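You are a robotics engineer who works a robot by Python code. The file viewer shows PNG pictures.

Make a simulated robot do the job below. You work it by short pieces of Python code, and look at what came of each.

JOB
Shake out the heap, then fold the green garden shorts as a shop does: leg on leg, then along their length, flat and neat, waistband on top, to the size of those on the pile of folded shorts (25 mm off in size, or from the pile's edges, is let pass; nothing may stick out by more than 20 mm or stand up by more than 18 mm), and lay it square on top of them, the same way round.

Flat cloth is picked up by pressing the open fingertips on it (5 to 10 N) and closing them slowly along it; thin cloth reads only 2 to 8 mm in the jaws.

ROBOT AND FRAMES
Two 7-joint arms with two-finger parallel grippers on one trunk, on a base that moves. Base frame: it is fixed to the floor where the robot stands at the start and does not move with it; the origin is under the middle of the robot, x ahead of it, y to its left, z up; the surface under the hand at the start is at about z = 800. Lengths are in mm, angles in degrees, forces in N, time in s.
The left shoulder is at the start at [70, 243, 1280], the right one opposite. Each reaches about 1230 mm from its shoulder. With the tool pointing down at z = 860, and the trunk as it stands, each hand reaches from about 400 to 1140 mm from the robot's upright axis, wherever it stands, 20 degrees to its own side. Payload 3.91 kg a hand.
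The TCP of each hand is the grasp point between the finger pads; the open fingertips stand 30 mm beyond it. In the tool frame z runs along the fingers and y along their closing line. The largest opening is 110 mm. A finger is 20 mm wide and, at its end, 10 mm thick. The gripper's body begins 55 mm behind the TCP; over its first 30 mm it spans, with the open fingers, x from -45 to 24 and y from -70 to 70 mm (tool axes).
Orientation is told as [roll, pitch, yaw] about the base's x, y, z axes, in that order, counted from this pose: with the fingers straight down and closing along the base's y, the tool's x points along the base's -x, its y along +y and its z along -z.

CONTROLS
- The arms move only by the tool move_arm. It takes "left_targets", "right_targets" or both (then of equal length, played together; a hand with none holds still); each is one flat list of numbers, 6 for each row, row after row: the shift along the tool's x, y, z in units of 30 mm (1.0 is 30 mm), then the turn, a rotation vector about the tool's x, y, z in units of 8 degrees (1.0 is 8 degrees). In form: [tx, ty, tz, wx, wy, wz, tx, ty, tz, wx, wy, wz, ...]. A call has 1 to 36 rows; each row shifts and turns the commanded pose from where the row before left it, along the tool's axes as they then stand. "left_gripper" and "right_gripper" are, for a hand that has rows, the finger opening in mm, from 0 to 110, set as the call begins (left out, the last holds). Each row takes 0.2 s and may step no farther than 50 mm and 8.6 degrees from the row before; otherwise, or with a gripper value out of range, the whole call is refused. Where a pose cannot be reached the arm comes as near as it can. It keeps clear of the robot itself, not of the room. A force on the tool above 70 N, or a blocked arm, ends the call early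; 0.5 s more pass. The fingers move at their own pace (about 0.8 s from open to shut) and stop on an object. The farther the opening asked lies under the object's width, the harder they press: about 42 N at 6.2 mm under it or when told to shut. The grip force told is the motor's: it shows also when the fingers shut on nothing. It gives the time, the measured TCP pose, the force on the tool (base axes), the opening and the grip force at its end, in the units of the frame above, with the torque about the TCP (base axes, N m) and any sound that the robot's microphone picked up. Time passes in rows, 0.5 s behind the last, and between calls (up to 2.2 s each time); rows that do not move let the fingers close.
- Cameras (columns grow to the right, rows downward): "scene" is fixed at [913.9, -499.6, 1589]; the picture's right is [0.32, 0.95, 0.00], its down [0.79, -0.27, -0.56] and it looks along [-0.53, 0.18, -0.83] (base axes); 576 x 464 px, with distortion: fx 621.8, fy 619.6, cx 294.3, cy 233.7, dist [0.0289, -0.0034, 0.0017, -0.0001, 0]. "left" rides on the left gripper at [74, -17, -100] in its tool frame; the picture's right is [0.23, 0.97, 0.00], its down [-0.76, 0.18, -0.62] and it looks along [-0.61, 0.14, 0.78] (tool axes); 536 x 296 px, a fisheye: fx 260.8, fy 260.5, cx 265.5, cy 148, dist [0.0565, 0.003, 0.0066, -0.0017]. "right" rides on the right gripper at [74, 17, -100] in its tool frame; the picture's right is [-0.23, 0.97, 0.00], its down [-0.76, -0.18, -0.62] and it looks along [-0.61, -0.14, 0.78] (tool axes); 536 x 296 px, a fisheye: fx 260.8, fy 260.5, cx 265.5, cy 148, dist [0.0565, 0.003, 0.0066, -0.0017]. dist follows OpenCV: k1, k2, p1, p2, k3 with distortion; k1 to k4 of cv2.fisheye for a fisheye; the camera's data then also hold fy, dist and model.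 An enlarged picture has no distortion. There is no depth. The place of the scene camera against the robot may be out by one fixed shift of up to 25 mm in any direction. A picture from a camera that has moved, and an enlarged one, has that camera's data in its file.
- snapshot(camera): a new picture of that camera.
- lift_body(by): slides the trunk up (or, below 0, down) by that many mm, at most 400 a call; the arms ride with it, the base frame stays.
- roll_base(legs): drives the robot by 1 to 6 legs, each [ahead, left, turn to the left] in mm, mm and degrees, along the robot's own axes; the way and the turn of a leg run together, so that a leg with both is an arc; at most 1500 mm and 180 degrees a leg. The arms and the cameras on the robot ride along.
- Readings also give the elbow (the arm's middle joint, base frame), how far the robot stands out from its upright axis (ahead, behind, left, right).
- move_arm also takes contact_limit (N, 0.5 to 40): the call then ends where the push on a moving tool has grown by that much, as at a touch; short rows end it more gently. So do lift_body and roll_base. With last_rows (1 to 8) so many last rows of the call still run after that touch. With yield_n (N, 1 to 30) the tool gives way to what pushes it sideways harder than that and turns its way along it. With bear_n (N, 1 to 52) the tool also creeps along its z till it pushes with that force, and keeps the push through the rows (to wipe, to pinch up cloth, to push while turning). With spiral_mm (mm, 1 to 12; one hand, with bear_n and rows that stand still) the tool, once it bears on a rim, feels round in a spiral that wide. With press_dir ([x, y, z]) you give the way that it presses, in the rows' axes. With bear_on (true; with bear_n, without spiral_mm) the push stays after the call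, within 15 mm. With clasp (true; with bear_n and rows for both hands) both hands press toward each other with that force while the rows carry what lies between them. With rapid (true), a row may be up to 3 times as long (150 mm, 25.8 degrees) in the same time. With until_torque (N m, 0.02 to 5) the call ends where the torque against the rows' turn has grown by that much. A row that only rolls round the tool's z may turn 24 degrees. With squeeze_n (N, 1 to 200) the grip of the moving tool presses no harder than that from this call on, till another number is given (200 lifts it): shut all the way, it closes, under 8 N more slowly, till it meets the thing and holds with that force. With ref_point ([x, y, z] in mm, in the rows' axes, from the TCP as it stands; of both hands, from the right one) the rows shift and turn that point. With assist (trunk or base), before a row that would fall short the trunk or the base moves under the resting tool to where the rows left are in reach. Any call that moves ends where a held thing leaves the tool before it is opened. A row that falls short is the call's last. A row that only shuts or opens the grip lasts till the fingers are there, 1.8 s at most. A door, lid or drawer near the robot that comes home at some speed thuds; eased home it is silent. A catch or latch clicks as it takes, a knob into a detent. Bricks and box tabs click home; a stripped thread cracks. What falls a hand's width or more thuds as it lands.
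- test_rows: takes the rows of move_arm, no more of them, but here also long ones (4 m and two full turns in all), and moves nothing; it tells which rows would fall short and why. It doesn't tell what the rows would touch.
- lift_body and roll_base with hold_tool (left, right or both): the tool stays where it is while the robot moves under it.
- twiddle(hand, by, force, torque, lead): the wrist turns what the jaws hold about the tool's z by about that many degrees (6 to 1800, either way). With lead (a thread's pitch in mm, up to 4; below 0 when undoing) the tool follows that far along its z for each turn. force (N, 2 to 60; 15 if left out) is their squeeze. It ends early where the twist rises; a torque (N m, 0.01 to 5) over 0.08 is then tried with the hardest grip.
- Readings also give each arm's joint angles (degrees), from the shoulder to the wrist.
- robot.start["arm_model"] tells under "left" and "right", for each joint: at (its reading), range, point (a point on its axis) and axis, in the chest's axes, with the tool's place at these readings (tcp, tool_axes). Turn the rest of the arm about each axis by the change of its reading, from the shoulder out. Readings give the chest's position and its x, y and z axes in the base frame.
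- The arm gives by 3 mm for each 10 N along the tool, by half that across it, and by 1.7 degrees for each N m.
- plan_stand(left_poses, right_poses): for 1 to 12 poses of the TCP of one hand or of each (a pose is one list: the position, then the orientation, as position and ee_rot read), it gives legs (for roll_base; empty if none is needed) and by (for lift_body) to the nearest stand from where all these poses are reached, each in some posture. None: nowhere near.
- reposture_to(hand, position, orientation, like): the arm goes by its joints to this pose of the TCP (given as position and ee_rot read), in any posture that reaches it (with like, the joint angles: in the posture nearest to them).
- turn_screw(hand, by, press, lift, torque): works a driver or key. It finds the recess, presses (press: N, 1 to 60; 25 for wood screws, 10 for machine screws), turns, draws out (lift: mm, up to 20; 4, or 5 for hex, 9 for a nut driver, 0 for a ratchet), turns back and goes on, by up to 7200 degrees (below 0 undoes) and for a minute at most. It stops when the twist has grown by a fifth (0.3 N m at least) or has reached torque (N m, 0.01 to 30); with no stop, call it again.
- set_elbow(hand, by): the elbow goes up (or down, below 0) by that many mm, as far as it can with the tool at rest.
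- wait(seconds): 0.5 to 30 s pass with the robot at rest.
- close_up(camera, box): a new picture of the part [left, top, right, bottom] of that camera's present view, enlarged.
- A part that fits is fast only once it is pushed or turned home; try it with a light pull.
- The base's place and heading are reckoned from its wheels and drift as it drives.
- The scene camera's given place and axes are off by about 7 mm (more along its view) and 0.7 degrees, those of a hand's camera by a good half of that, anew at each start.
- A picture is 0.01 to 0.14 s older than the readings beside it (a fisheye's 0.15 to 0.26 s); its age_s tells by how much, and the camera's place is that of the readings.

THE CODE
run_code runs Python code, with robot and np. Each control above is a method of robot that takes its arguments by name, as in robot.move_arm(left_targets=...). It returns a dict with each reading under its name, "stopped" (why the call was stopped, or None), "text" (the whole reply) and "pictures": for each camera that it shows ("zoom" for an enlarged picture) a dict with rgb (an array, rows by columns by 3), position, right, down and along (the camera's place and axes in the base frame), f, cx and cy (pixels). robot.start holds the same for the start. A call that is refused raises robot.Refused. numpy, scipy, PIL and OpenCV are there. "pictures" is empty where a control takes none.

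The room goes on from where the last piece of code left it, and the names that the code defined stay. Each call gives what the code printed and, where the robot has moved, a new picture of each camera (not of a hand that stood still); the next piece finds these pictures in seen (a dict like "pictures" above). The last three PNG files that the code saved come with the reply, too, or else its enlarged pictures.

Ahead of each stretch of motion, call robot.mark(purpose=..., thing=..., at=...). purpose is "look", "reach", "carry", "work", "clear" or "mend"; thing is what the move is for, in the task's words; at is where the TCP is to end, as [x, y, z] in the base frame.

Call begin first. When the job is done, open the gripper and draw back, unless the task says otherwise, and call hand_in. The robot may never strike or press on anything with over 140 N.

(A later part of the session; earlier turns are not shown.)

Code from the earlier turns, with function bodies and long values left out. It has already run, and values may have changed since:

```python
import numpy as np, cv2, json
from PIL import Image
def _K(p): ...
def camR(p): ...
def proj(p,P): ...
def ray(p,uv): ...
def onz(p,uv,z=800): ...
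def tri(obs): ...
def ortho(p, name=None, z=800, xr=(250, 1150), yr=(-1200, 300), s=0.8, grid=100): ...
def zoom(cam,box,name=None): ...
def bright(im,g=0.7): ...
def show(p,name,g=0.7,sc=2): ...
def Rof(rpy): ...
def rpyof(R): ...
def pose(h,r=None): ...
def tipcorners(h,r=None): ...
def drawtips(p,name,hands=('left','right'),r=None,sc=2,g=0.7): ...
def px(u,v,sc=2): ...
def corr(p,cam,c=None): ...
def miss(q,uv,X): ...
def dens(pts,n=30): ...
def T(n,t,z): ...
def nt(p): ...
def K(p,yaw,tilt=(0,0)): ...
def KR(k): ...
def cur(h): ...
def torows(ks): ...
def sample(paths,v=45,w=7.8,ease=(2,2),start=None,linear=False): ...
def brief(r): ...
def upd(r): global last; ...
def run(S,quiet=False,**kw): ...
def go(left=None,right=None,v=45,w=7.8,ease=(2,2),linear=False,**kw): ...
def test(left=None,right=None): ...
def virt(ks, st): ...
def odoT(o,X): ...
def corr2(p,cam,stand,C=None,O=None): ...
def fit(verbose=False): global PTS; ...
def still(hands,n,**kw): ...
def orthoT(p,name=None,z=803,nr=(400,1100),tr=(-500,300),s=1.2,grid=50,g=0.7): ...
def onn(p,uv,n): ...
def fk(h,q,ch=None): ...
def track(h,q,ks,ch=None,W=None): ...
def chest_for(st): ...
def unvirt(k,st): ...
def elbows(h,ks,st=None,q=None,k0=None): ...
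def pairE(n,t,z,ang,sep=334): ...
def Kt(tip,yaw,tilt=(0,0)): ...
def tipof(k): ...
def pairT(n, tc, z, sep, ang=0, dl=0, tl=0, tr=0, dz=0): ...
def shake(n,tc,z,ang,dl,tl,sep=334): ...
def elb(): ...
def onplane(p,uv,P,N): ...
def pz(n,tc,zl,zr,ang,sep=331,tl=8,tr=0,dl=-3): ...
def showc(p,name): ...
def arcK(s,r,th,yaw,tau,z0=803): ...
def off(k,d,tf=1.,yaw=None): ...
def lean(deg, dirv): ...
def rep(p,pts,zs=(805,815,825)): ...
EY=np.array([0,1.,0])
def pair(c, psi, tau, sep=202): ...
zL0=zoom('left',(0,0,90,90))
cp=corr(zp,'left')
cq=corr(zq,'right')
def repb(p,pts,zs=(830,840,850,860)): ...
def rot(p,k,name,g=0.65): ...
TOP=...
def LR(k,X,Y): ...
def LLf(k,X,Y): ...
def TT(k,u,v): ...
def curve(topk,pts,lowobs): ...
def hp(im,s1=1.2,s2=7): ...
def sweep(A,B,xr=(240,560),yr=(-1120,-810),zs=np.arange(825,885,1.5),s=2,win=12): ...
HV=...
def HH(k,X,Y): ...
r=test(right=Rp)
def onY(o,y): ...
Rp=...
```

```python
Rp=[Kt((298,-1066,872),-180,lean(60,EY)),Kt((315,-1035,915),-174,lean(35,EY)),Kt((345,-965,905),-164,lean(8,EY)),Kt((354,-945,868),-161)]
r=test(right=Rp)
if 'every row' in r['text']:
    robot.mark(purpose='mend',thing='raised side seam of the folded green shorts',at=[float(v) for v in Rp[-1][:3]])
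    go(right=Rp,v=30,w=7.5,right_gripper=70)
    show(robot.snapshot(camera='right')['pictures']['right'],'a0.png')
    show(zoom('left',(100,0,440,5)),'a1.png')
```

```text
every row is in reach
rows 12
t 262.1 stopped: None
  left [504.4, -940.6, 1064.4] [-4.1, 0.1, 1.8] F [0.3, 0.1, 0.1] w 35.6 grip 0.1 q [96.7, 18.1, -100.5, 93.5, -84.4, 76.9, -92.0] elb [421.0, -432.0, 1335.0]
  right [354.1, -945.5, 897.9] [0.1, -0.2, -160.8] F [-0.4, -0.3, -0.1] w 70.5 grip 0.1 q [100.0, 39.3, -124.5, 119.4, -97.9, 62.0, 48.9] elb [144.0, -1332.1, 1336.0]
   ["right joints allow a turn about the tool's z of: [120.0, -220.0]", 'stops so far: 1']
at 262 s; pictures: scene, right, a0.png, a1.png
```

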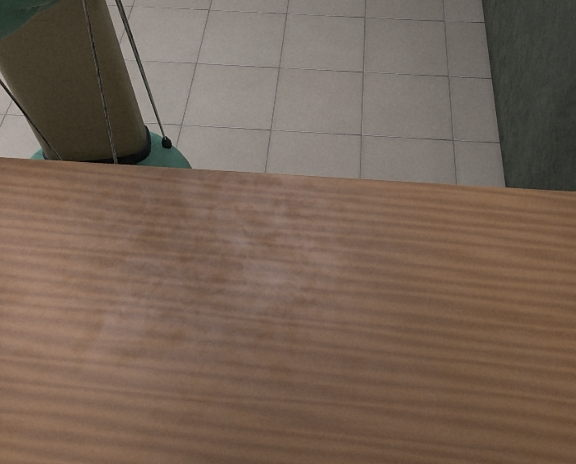

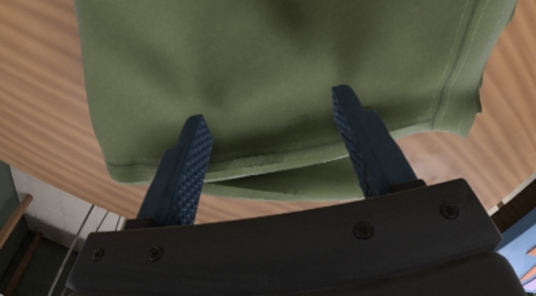

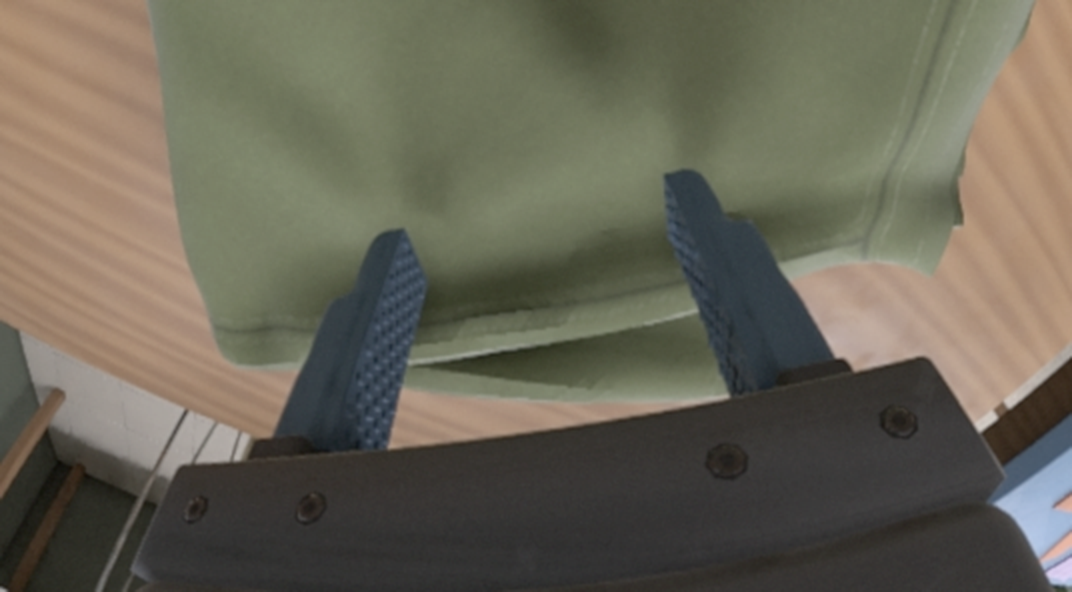

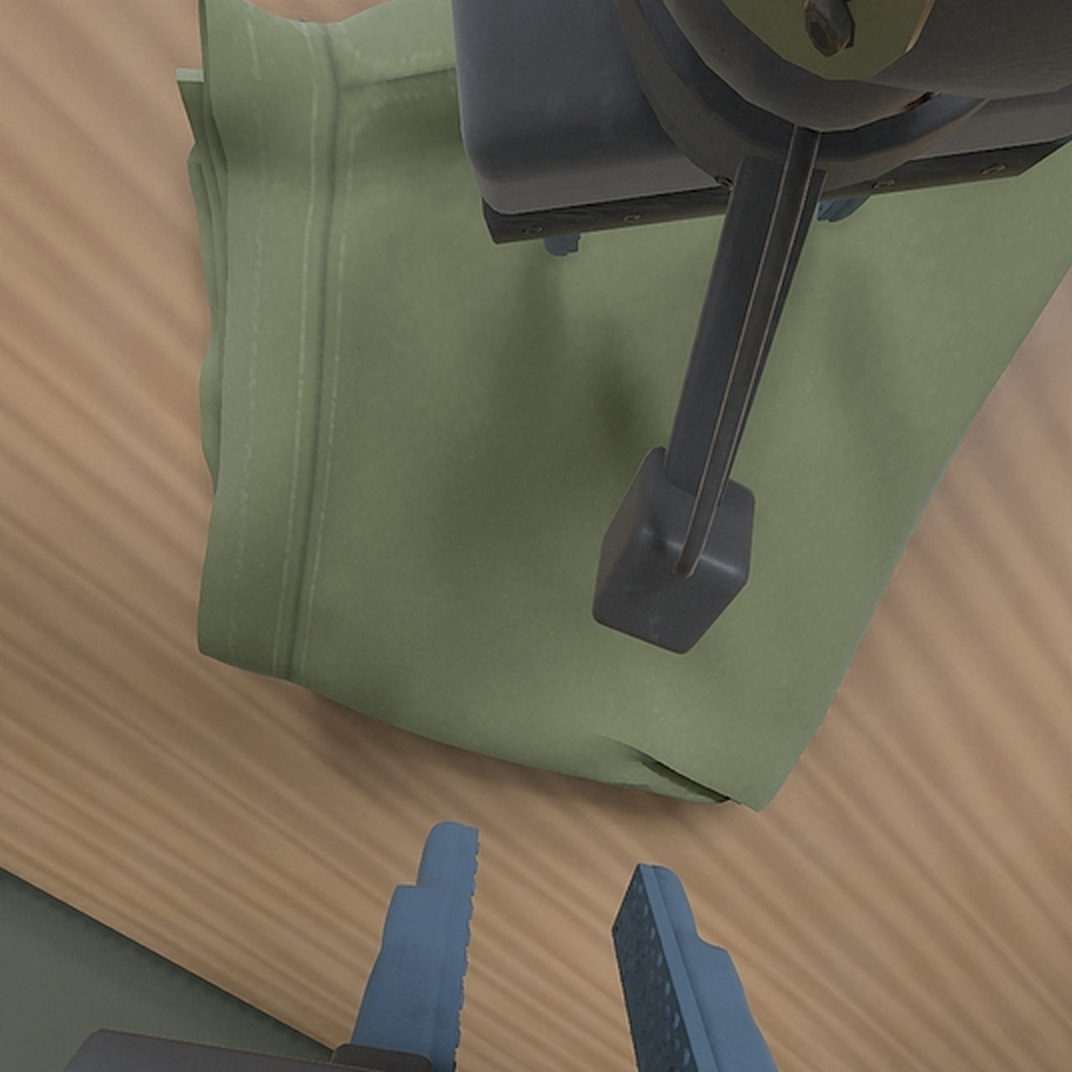

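```python
ref=corr(zoom('left',(100,0,440,5)),'left')
Rk=[Kt((354,-945,848),-161),Kt((350,-944,842),-161),Kt((330,-938,842),-161)]
robot.mark(purpose='mend',thing='raised side seam of the folded green shorts',at=[float(v) for v in Rk[-1][:3]])
go(right=Rk,v=8,ease=(1,1))
show(robot.snapshot(camera='right')['pictures']['right'],'a0.png')
now=corr(zoom('left',(100,0,440,5)),'left')
a=ortho(ref,None,848,(330,580),(-1150,-780),2.8,50);b=ortho(now,None,848,(330,580),(-1150,-780),2.8,50)
Image.fromarray(bright(np.vstack([a,b]),0.7)).save('a1.png')
```

```text
rows 8
t 263.9 stopped: None
  left [504.3, -941.3, 1064.2] [-4.0, 0.1, 1.7] F [0.4, 0.3, -0.1] w 35.6 grip 0.0 q [96.7, 18.1, -100.5, 93.5, -84.4, 76.9, -92.0] elb [422.0, -433.0, 1335.0]
  right [330.8, -938.5, 872.4] [-0.3, 0.1, -161.4] F [2.0, -1.0, 2.6] w 70.5 grip 0.1 q [97.5, 39.6, -125.0, 121.2, -102.1, 61.0, 52.7] elb [144.0, -1334.0, 1316.0]
   ["right joints allow a turn about the tool's z of: [120.0, -220.0]", 'stops so far: 1']
at 264 s; pictures: scene, right, a0.png, a1.png
```

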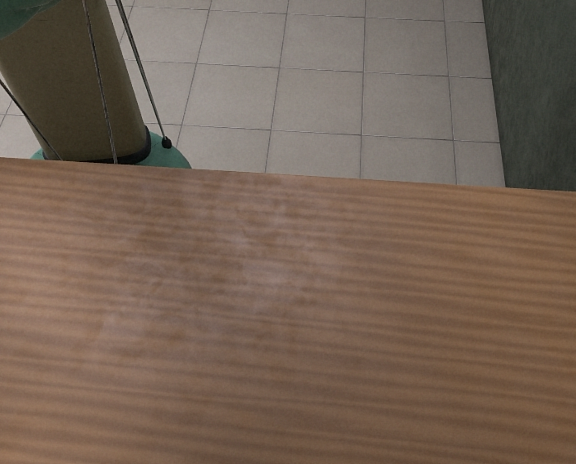

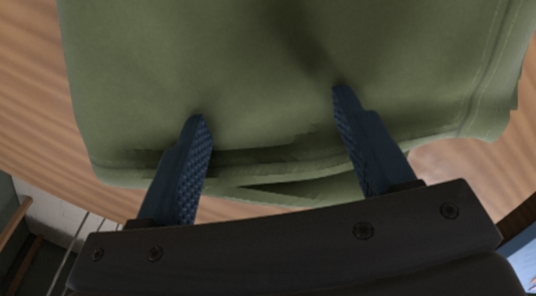

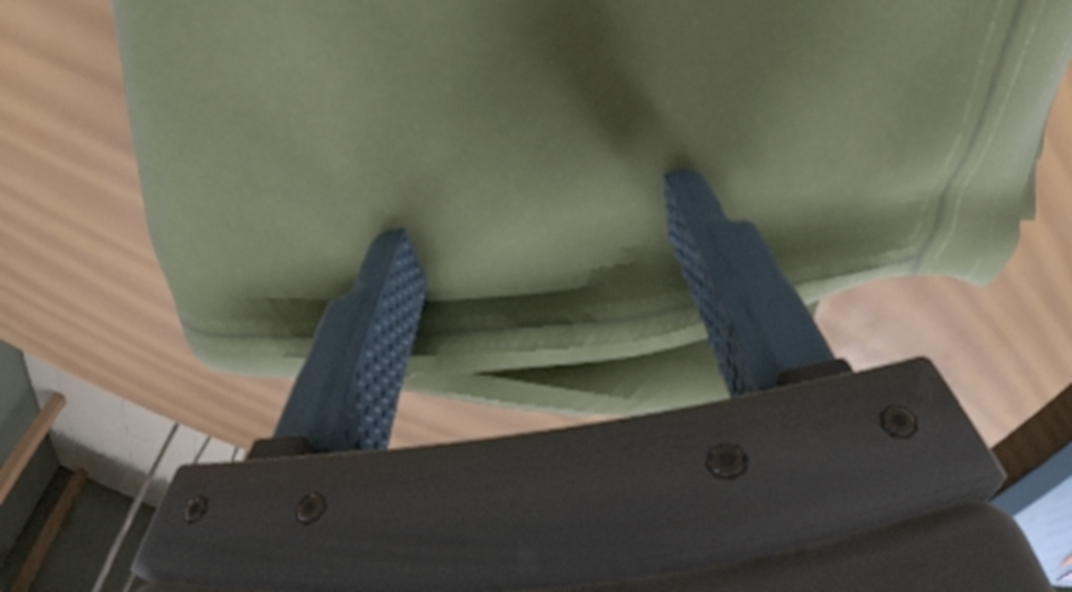

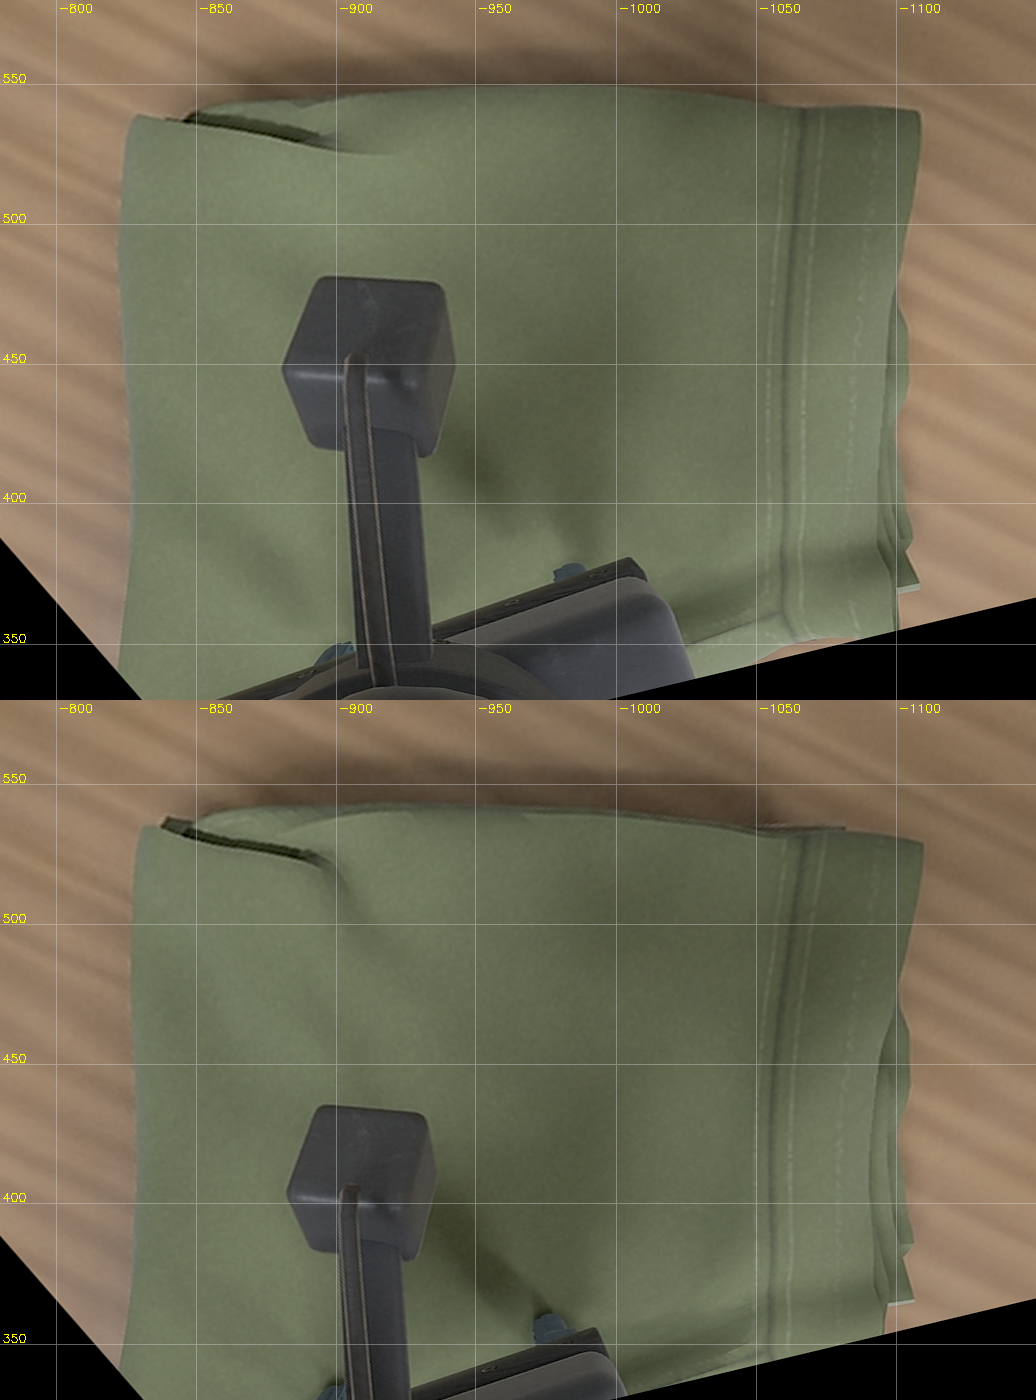

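```python
zz=corr(zoom('right',(150,60,400,230)),'right');show(zz,'a0.png',g=0.65)
prn=corr(robot.snapshot(camera='right')['pictures']['right'],'right')
a=ortho(TOP['rw'],None,864,(230,420),(-1150,-780),2.8,50);b=ortho(prn,None,864,(230,420),(-1150,-780),2.8,50)
Image.fromarray(bright(np.vstack([a,b]),0.7)).save('a1.png')
```

```text
at 264 s; pictures: a0.png, a1.png
```

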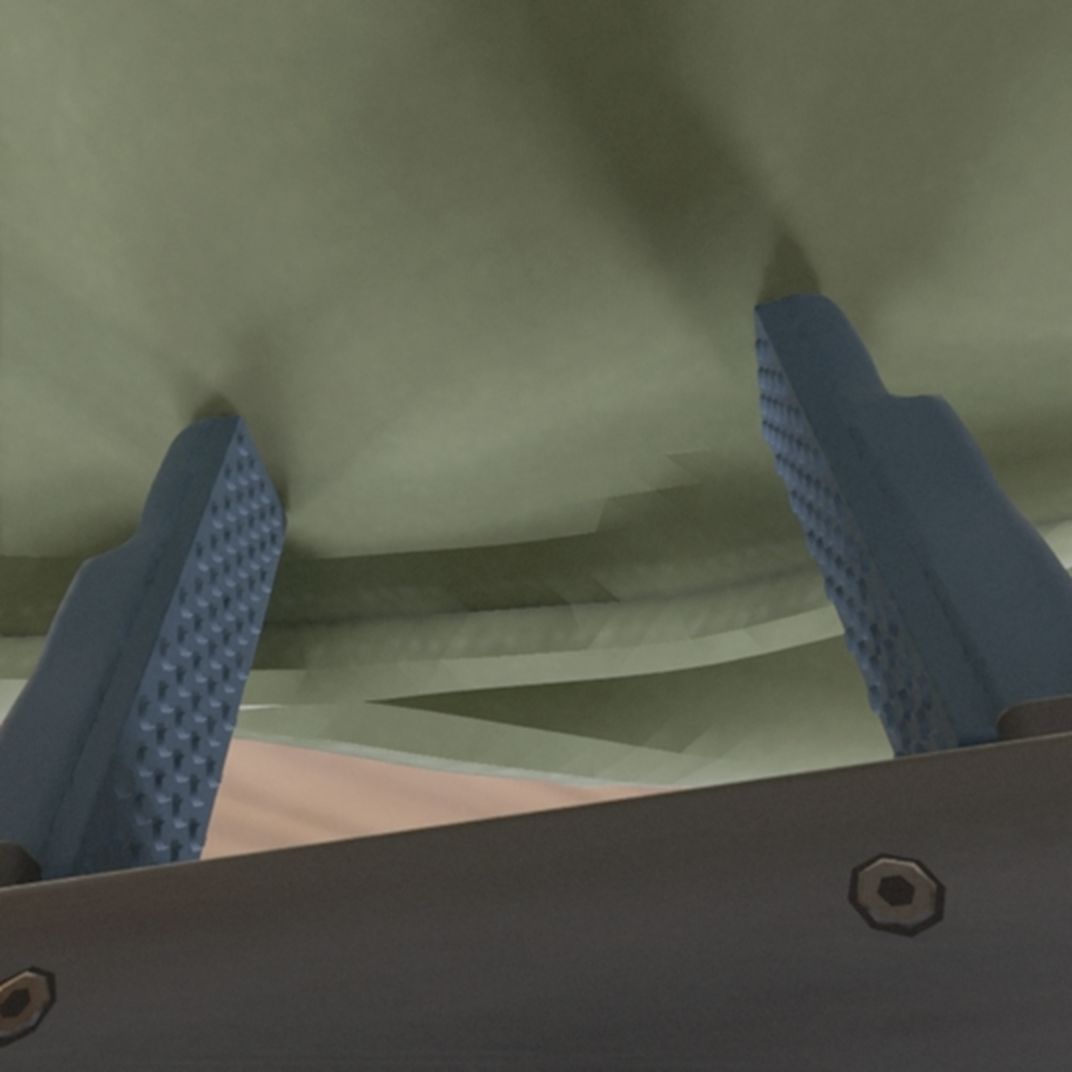

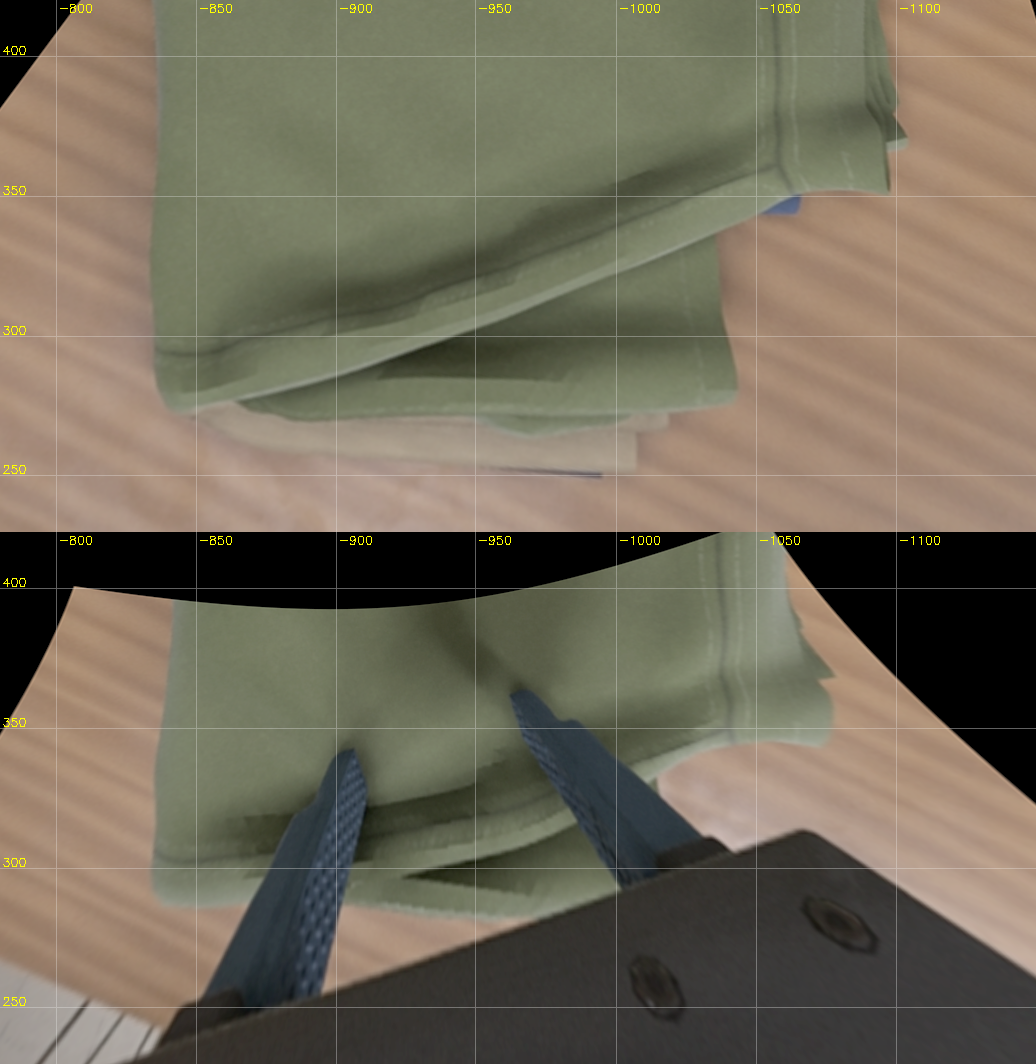

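```python
Rk=[Kt((326,-938,858),-162),Kt((312,-937,872),-163),Kt((300,-936,866),-164),Kt((297,-936,846),-164)]
robot.mark(purpose='work',thing='press the side seam of the folded green shorts flat',at=[float(v) for v in Rk[-1][:3]])
go(right=Rk,v=10,ease=(1,1))
show(robot.snapshot(camera='right')['pictures']['right'],'a0.png')
```

```text
rows 9
t 266.2 stopped: None
  left [504.2, -940.9, 1064.2] [-4.1, 0.1, 1.8] F [0.4, 0.3, -0.2] w 35.6 grip 0.1 q [96.7, 18.1, -100.5, 93.5, -84.4, 76.9, -92.1] elb [422.0, -432.0, 1335.0]
  right [296.3, -935.5, 876.1] [0.3, -0.1, -163.9] F [0.0, 0.6, 2.1] w 70.5 grip 0.1 q [98.1, 40.5, -126.1, 125.5, -104.6, 61.9, 59.0] elb [137.0, -1340.0, 1319.0]
   ["right joints allow a turn about the tool's z of: [120.0, -230.0]", 'stops so far: 1']
at 266 s; pictures: scene, right, a0.png
```

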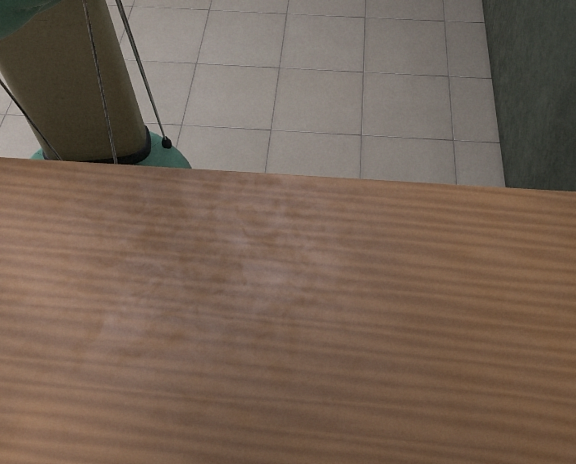

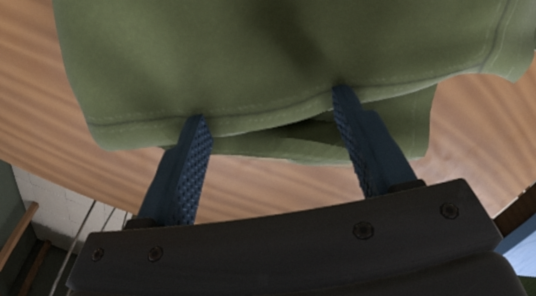

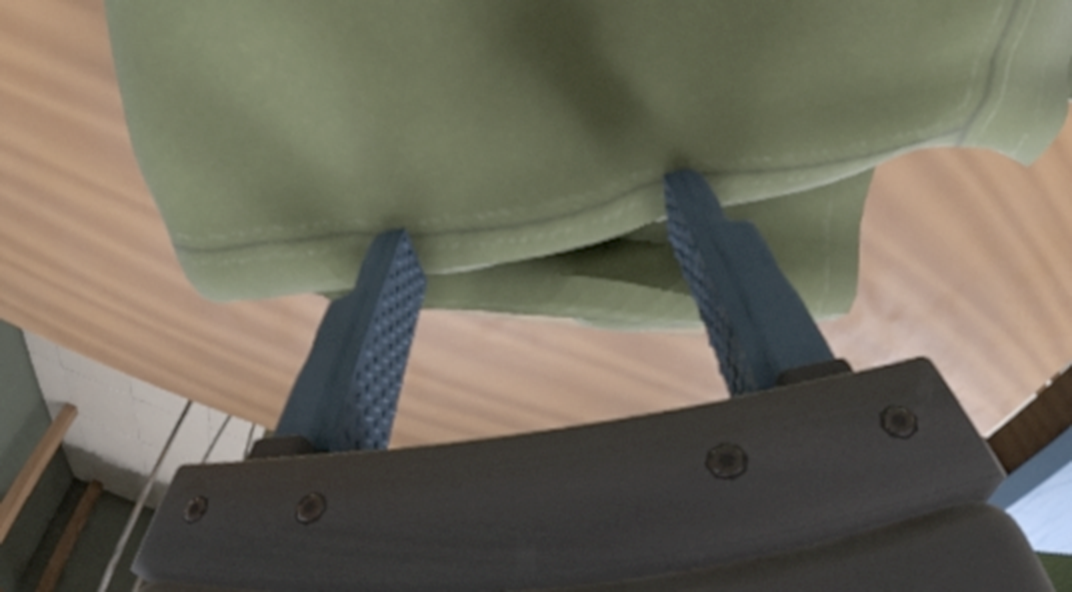

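```python
still(['right'],10,bear_n=20)
kr=cur('right');print(tipof(kr))
show(robot.snapshot(camera='right')['pictures']['right'],'a0.png')
robot.mark(purpose='work',thing='press the side seam of the folded green shorts flat',at=[float(v) for v in kr[:3]+[0,0,48]])
go(right=[off(kr,np.array([0,0,48.]))],v=14,ease=(1,1))
V1=corr(zoom('right',(100,0,440,150)),'right');show(V1,'a1.png',g=0.65)
show(robot.snapshot(camera='right')['pictures']['right'],'a2.png')
```

```text
t 268.3 stopped: None
  left [504.1, -941.1, 1064.2] [-4.1, 0.1, 1.8] F [0.5, 0.3, -0.1] w 35.6 grip 0.1 q [96.6, 18.0, -100.5, 93.2, -84.3, 76.9, -92.3] elb [422.0, -433.1, 1334.0]
  right [296.7, -935.3, 868.9] [-0.1, 0.1, -163.8] F [-3.2, -0.7, 19.9] w 70.5 grip 0.1 q [97.2, 40.6, -126.0, 124.9, -105.0, 61.3, 58.6] elb [137.0, -1341.0, 1312.0]
   ["right joints allow a turn about the tool's z of: [120.0, -230.0]", 'stops so far: 1']
[ 296.73567282 -935.23511126  838.90009139]
rows 5
t 269.8 stopped: None
  left [504.4, -941.2, 1064.4] [-4.0, 0.1, 1.8] F [0.0, 0.2, 0.1] w 35.6 grip 0.1 q [96.8, 18.1, -100.5, 93.4, -84.3, 77.0, -92.1] elb [422.0, -433.0, 1335.0]
  right [296.0, -935.5, 909.6] [0.3, -0.1, -163.9] F [0.0, -0.1, -0.4] w 70.5 grip 0.0 q [100.6, 41.6, -124.7, 127.2, -101.6, 63.6, 58.2] elb [128.0, -1346.0, 1337.0]
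   ["right joints allow a turn about the tool's z of: [120.0, -230.0]", 'stops so far: 1']
at 270 s; pictures: scene, right, a0.png, a1.png, a2.png
```

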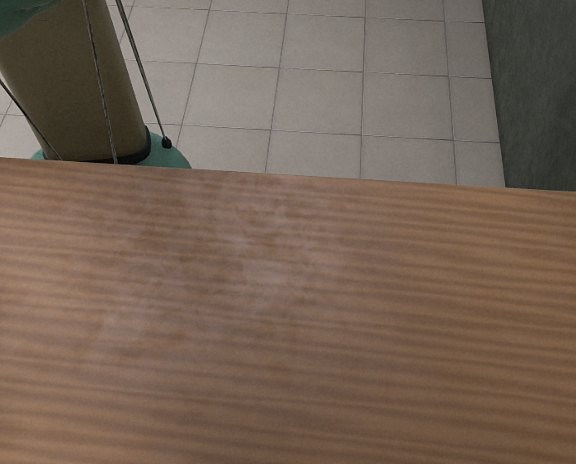

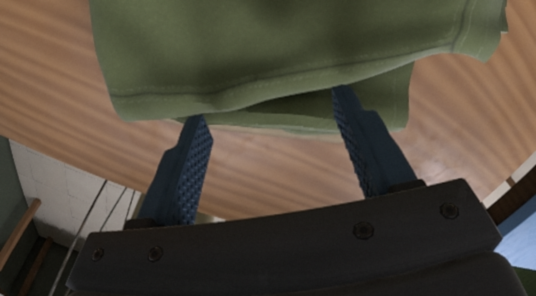

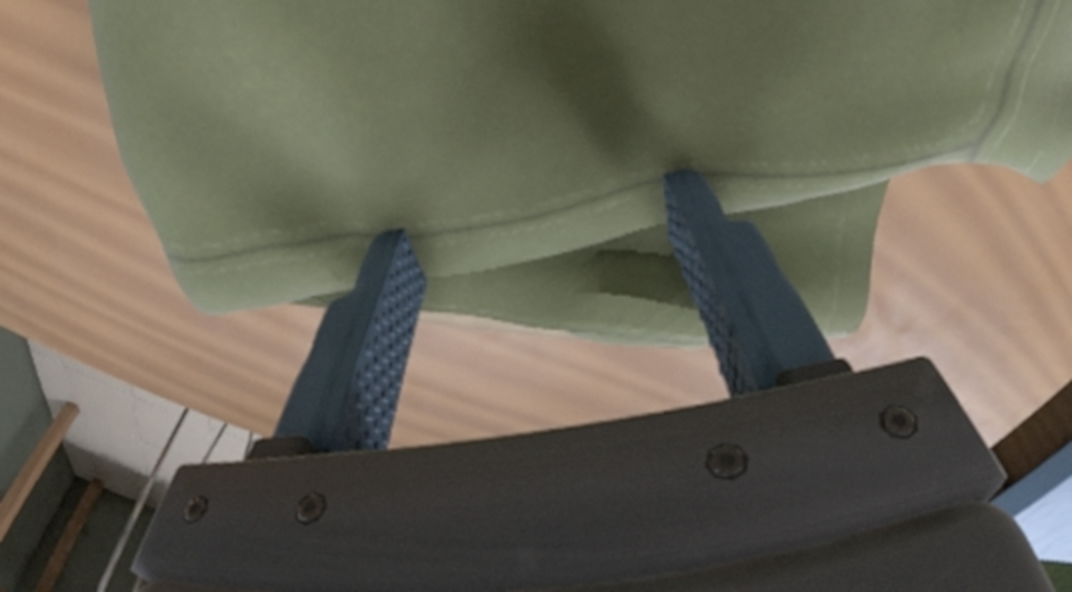

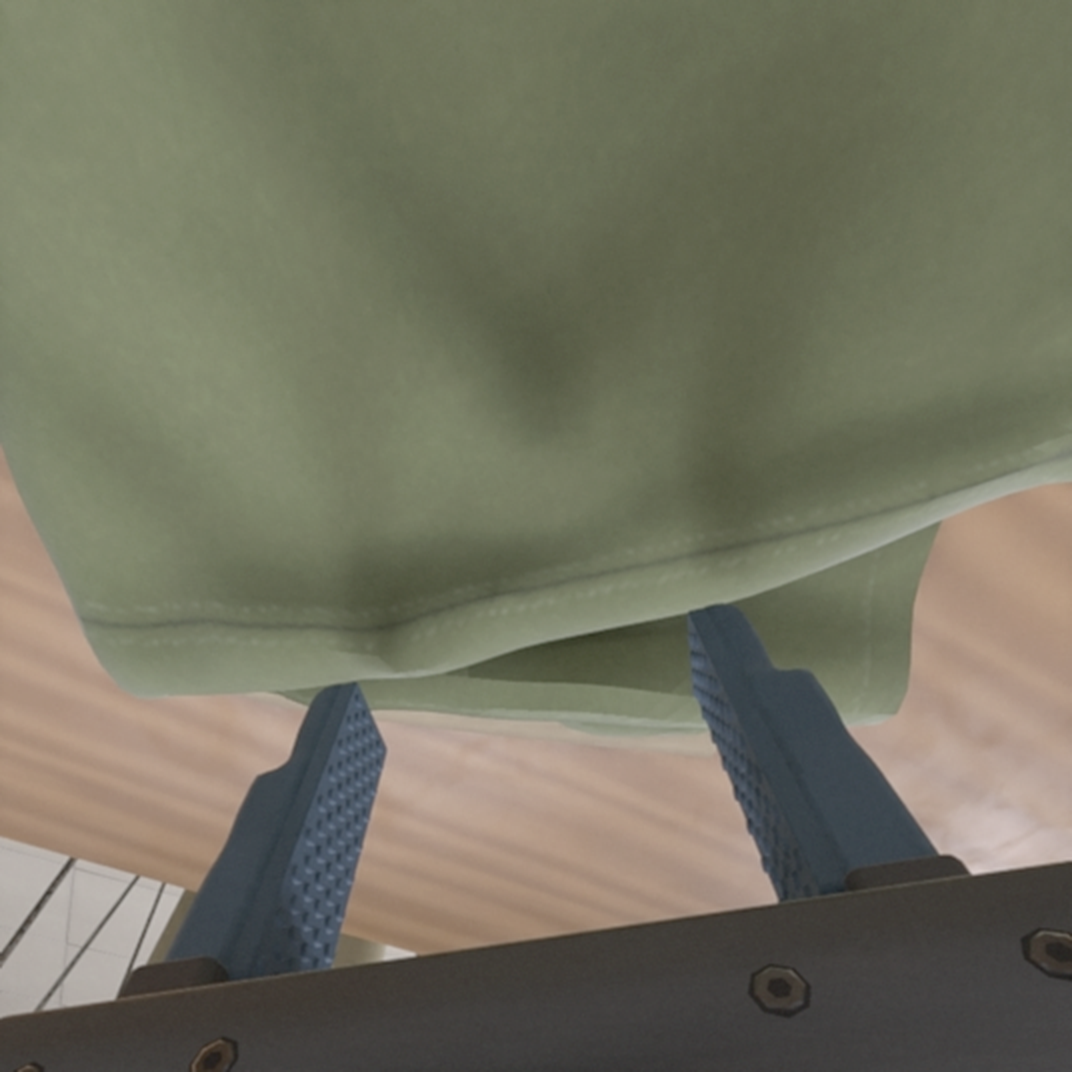

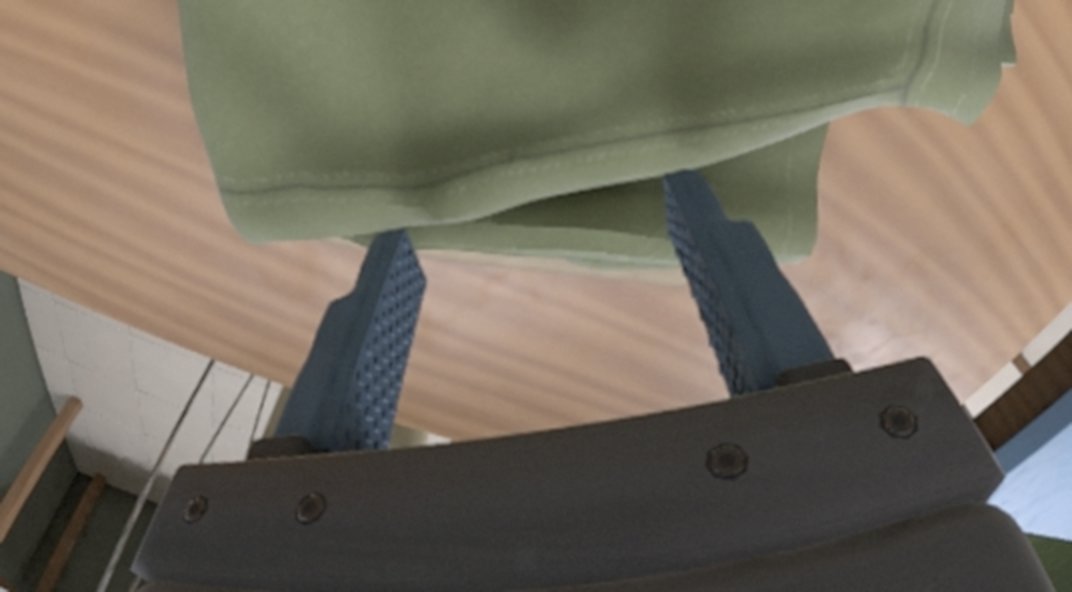

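```python
V1b=corr(robot.snapshot(camera='right')['pictures']['right'],'right')
Rk=[Kt((280,-960,888),-171),Kt((266,-985,882),-179)]
robot.mark(purpose='work',thing='press the legs\' edge of the folded green shorts flat',at=[float(v) for v in Rk[-1][:3]])
go(right=Rk,v=20,ease=(1,1),right_gripper=50)
V2=corr(zoom('right',(100,0,440,100)),'right');show(V2,'a0.png',g=0.65)
V2b=corr(robot.snapshot(camera='right')['pictures']['right'],'right');show(V2b,'a1.png')
def table(Z,Q,xr,yr,xs,ys,s=2,th=0.5):
    print('     '+' '.join(f'{-y:4d}' for y in ys))
    for x in xs:
        row=[(f'{Z[(xr[1]-x)*s,(yr[1]-y)*s]:4.0f}' if Q[(xr[1]-x)*s,(yr[1]-y)*s]>th else '   .') for y in ys]
        print(x,' ',' '.join(row))
xr=(230,420);yr=(-1120,-810)
Z,Q=sweep(V1,V2,xr,yr,np.arange(825,885,1.),2,7);table(Z,Q,xr,yr,range(380,240,-10),range(-840,-1080,-15))
```

```text
rows 5
t 271.1 stopped: None
  left [504.3, -941.2, 1064.3] [-4.0, 0.1, 1.8] F [0.2, 0.1, 0.2] w 35.6 grip 0.2 q [96.7, 18.1, -100.5, 93.4, -84.3, 76.9, -92.2] elb [422.0, -432.0, 1334.0]
  right [266.8, -985.0, 911.7] [-0.3, 0.0, -178.7] F [0.0, -0.1, -0.2] w 50.5 grip 0.0 q [101.3, 49.1, -126.1, 130.4, -103.4, 64.2, 69.0] elb [70.0, -1388.0, 1332.0]
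   ["right joints allow a turn about the tool's z of: [100.0, -240.0]", 'stops so far: 1']
      840  855  870  885  900  915  930  945  960  975  990 1005 1020 1035 1050 1065
380      .    .    .    .    .    .  844  844    .    .    .    .    .    .    .    .
370      .    .    .    .    .    .  844  843  842    .  843    .    .    .    .    .
360      .    .    .    .    .    .  845  845  843    .  843    .  844  845    .    .
350      .    .    .    .    .  845  831  845  844    .  845  845  846  851    .    .
340      .    .    .    .  844  844  884    .  843    .  846  850  853  852    .    .
330      .    .    .  842  843  843  844  850  844  846  852  853    .  843  842  828
320      .    .  825  844    .  842  843  845  850  851  851  848  845  842  857  837
310      .    .  843  859  881  852  853  851  851  848  847  846  845  836  835  840
300      .  827  853  857  855  855  852  849  848  848  848  846  841  838  872  839
290      .    .  857  855  856  852  850  849  848  846  850    .  825  844  846  833
280      .  854  849  852  853  853  852  855  856  855    .    .    .  849  848  842
270      .  854  847    .  846  847  850    .  853  851    .    .  835    .  878  837
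260    849  843    .    .  840  842    .    .  845  846    .    .    .    .  862  862
250    857  833    .    .    .    .  826  825  835  884  877    .    .    .  857    .
at 271 s; pictures: scene, right, a0.png, a1.png
```

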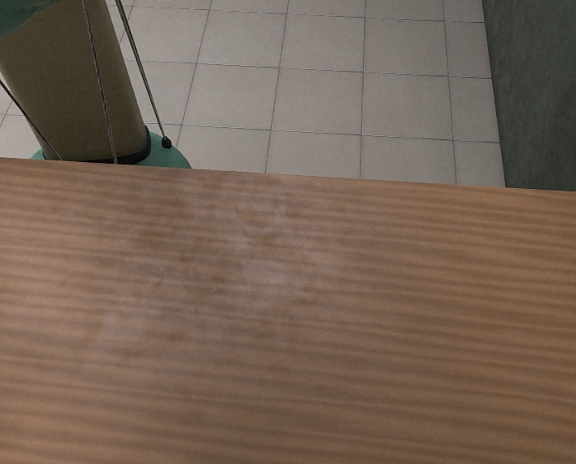

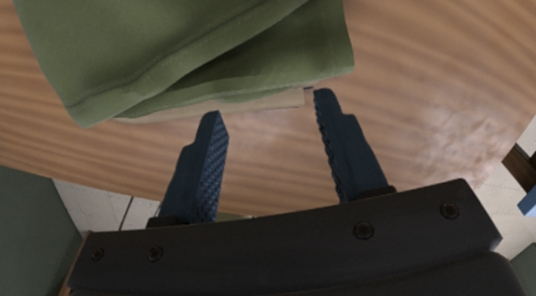

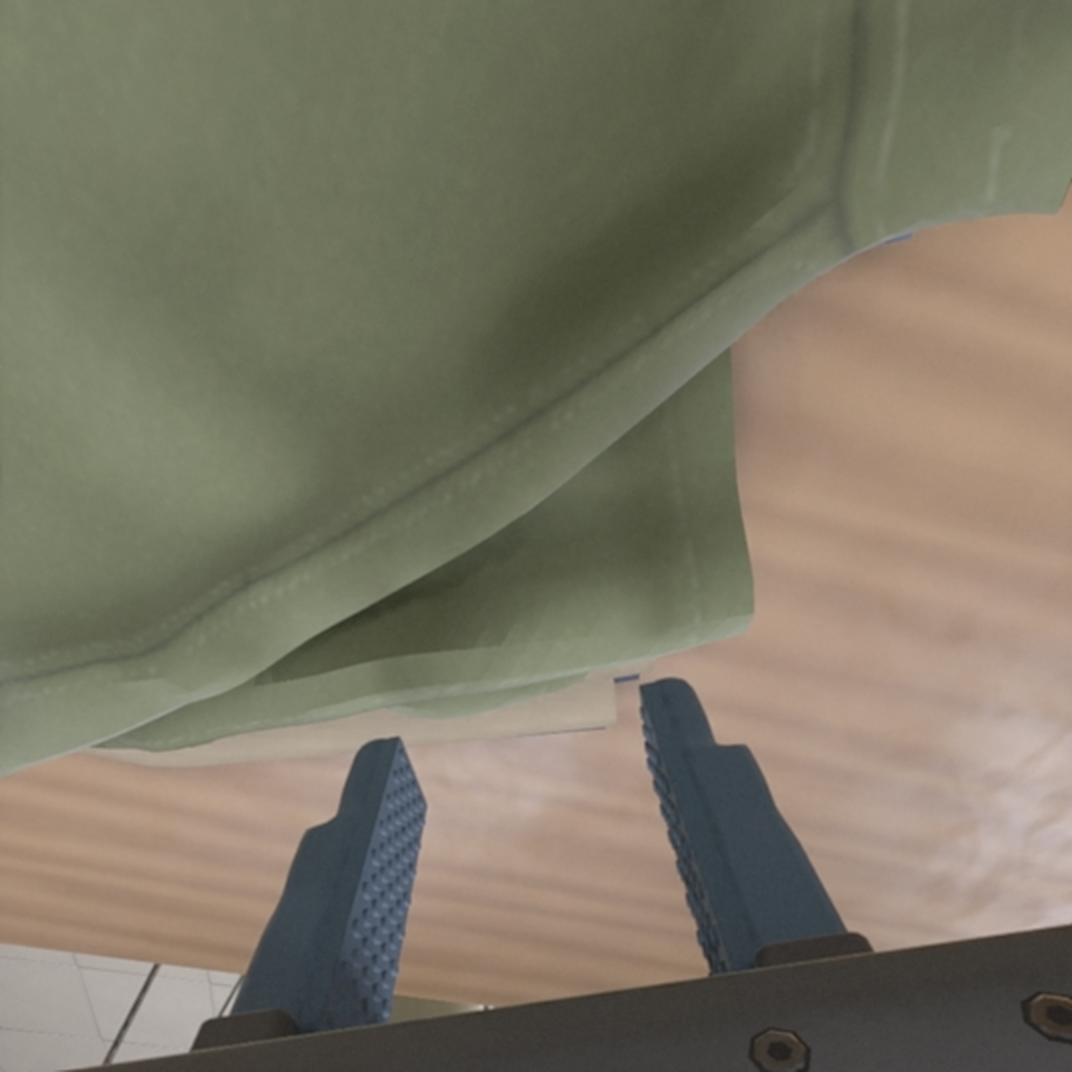

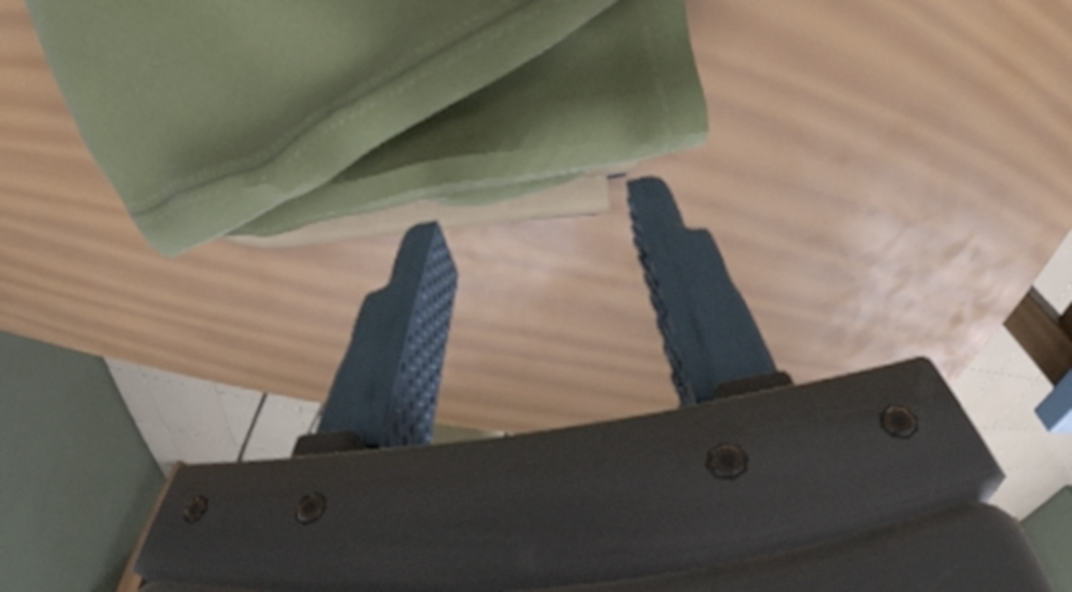

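```python
repb(V2,{'leg edge a':(300,722),'leg edge b':(450,693),'leg edge c':(620,663),'hem corner':(750,625),'sliver':(445,718),'sliver2':(585,677),'crest':(460,650)},zs=(835,845,855))
repb(V2,{'pile low corner':(615,725),'pile up corner':(652,668),'pile edge':(170,768)},zs=(818,821))
repb(V2b,{'fold tip':(172,256)},zs=(845,855))
show(zoom('right',(190,60,330,130)),'a0.png',g=0.65)
```

```text
leg edge a [(262, -917), (267, -922), (272, -927)]
leg edge b [(263, -962), (267, -964), (272, -967)]
leg edge c [(262, -1010), (267, -1010), (271, -1009)]
hem corner [(266, -1045), (270, -1042), (274, -1040)]
sliver [(255, -959), (260, -961), (265, -963)]
sliver2 [(260, -1000), (265, -1000), (269, -1000)]
crest [(274, -968), (278, -970), (282, -972)]
pile low corner [(233, -1008), (235, -1008)]
pile up corner [(250, -1021), (252, -1021)]
pile edge [(247, -858), (249, -860)]
fold tip [(269, -829), (273, -840)]
at 271 s; pictures: a0.png
```

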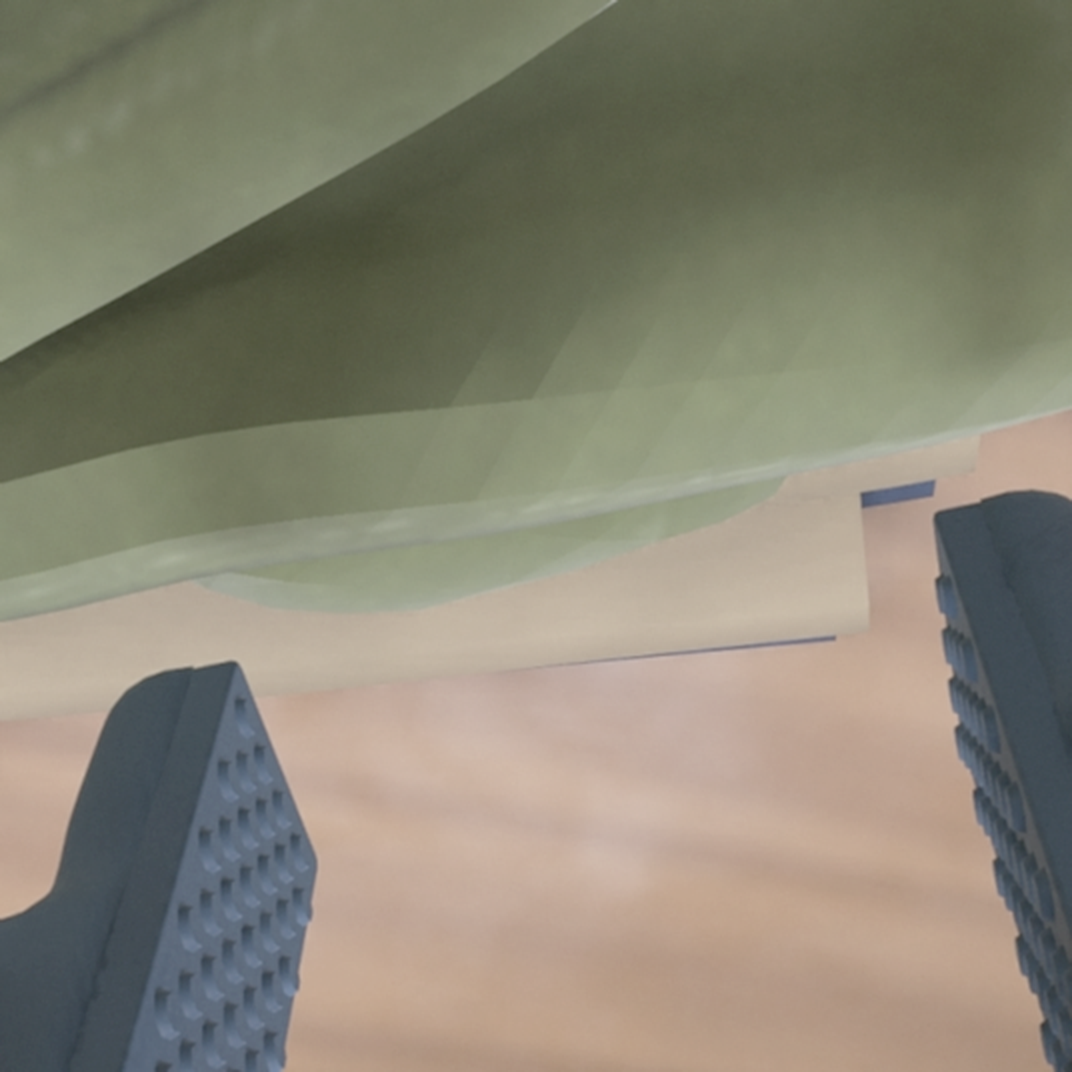

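```python
def onX(o,x):
    p,uv=o;D=ray(p,uv)[0];return (p['position']+D*(x-p['position'][0])/D[0]).round(1)
print('blue waist corner',tri([HH('b',850,780),TT('r3',885,152)]))
print('beige waist corner',[onz(*HH('b',990,695),z)[0].round(1) for z in (808,812,816,820,824)])
print('beige far waist',[onz(cp,px(314,637),z)[0].round(1) for z in (812,816,821,826)])
print('beige fold far',tri([(cp,px(996,680)),(corr(zL0,'left'),px(748,334))]),[onz(cp,px(1002,600),z)[0].round(1) for z in (821,826,830)])
print('beige fold near',tri([(cq,px(317,403)),LR('r1',917,640)]))
print('beige fold mid',[onz(cp,px(960,50),z)[0].round(1) for z in (821,826,830)])
print('green lower corner',[onz(*TT('rw',893,362),z)[0].round(1) for z in (830,840,850)],[onz(*TT('lw',165,75),z)[0].round(1) for z in (830,840,850)])
L1=corr(zoom('left',(100,0,440,5)),'left');show(L1,'a0.png')
Image.fromarray(bright(ortho(L1,None,843,(300,580),(-1150,-780),2.8,50),0.7)).save('a1.png')
```

```text
blue waist corner (array([  337.3, -1086.1,   807.5]), [0.6, 0.6])
beige waist corner [array([  353.7, -1072. ,   808. ]), array([  352.3, -1077.3,   812. ]), array([  351. , -1082.7,   816. ]), array([  349.7, -1088.1,   820. ]), array([  348.3, -1093.5,   824. ])]
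beige far waist [array([  546.9, -1102.7,   812. ]), array([  545.4, -1099.1,   816. ]), array([  543.5, -1094.6,   821. ]), array([  541.6, -1090.1,   826. ])]
beige fold far (array([ 534.6, -828.3,  820.6]), [1.0, 1.0]) [array([ 504.3, -824. ,  821. ]), array([ 502.9, -822.9,  826. ]), array([ 501.8, -822. ,  830. ])]
beige fold near (array([ 257.6, -830.7,  824.2]), [0.7, 0.7])
beige fold mid [array([ 352.8, -825.1,  821. ]), array([ 353.2, -823.9,  826. ]), array([ 353.6, -823. ,  830. ])]
green lower corner [array([  370.2, -1121.5,   830. ]), array([  370.2, -1116.3,   840. ]), array([  370.3, -1111.2,   850. ])] [array([  368.3, -1120.9,   830. ]), array([  370.1, -1116.1,   840. ]), array([  372. , -1111.3,   850. ])]
at 271 s; pictures: a0.png, a1.png
```

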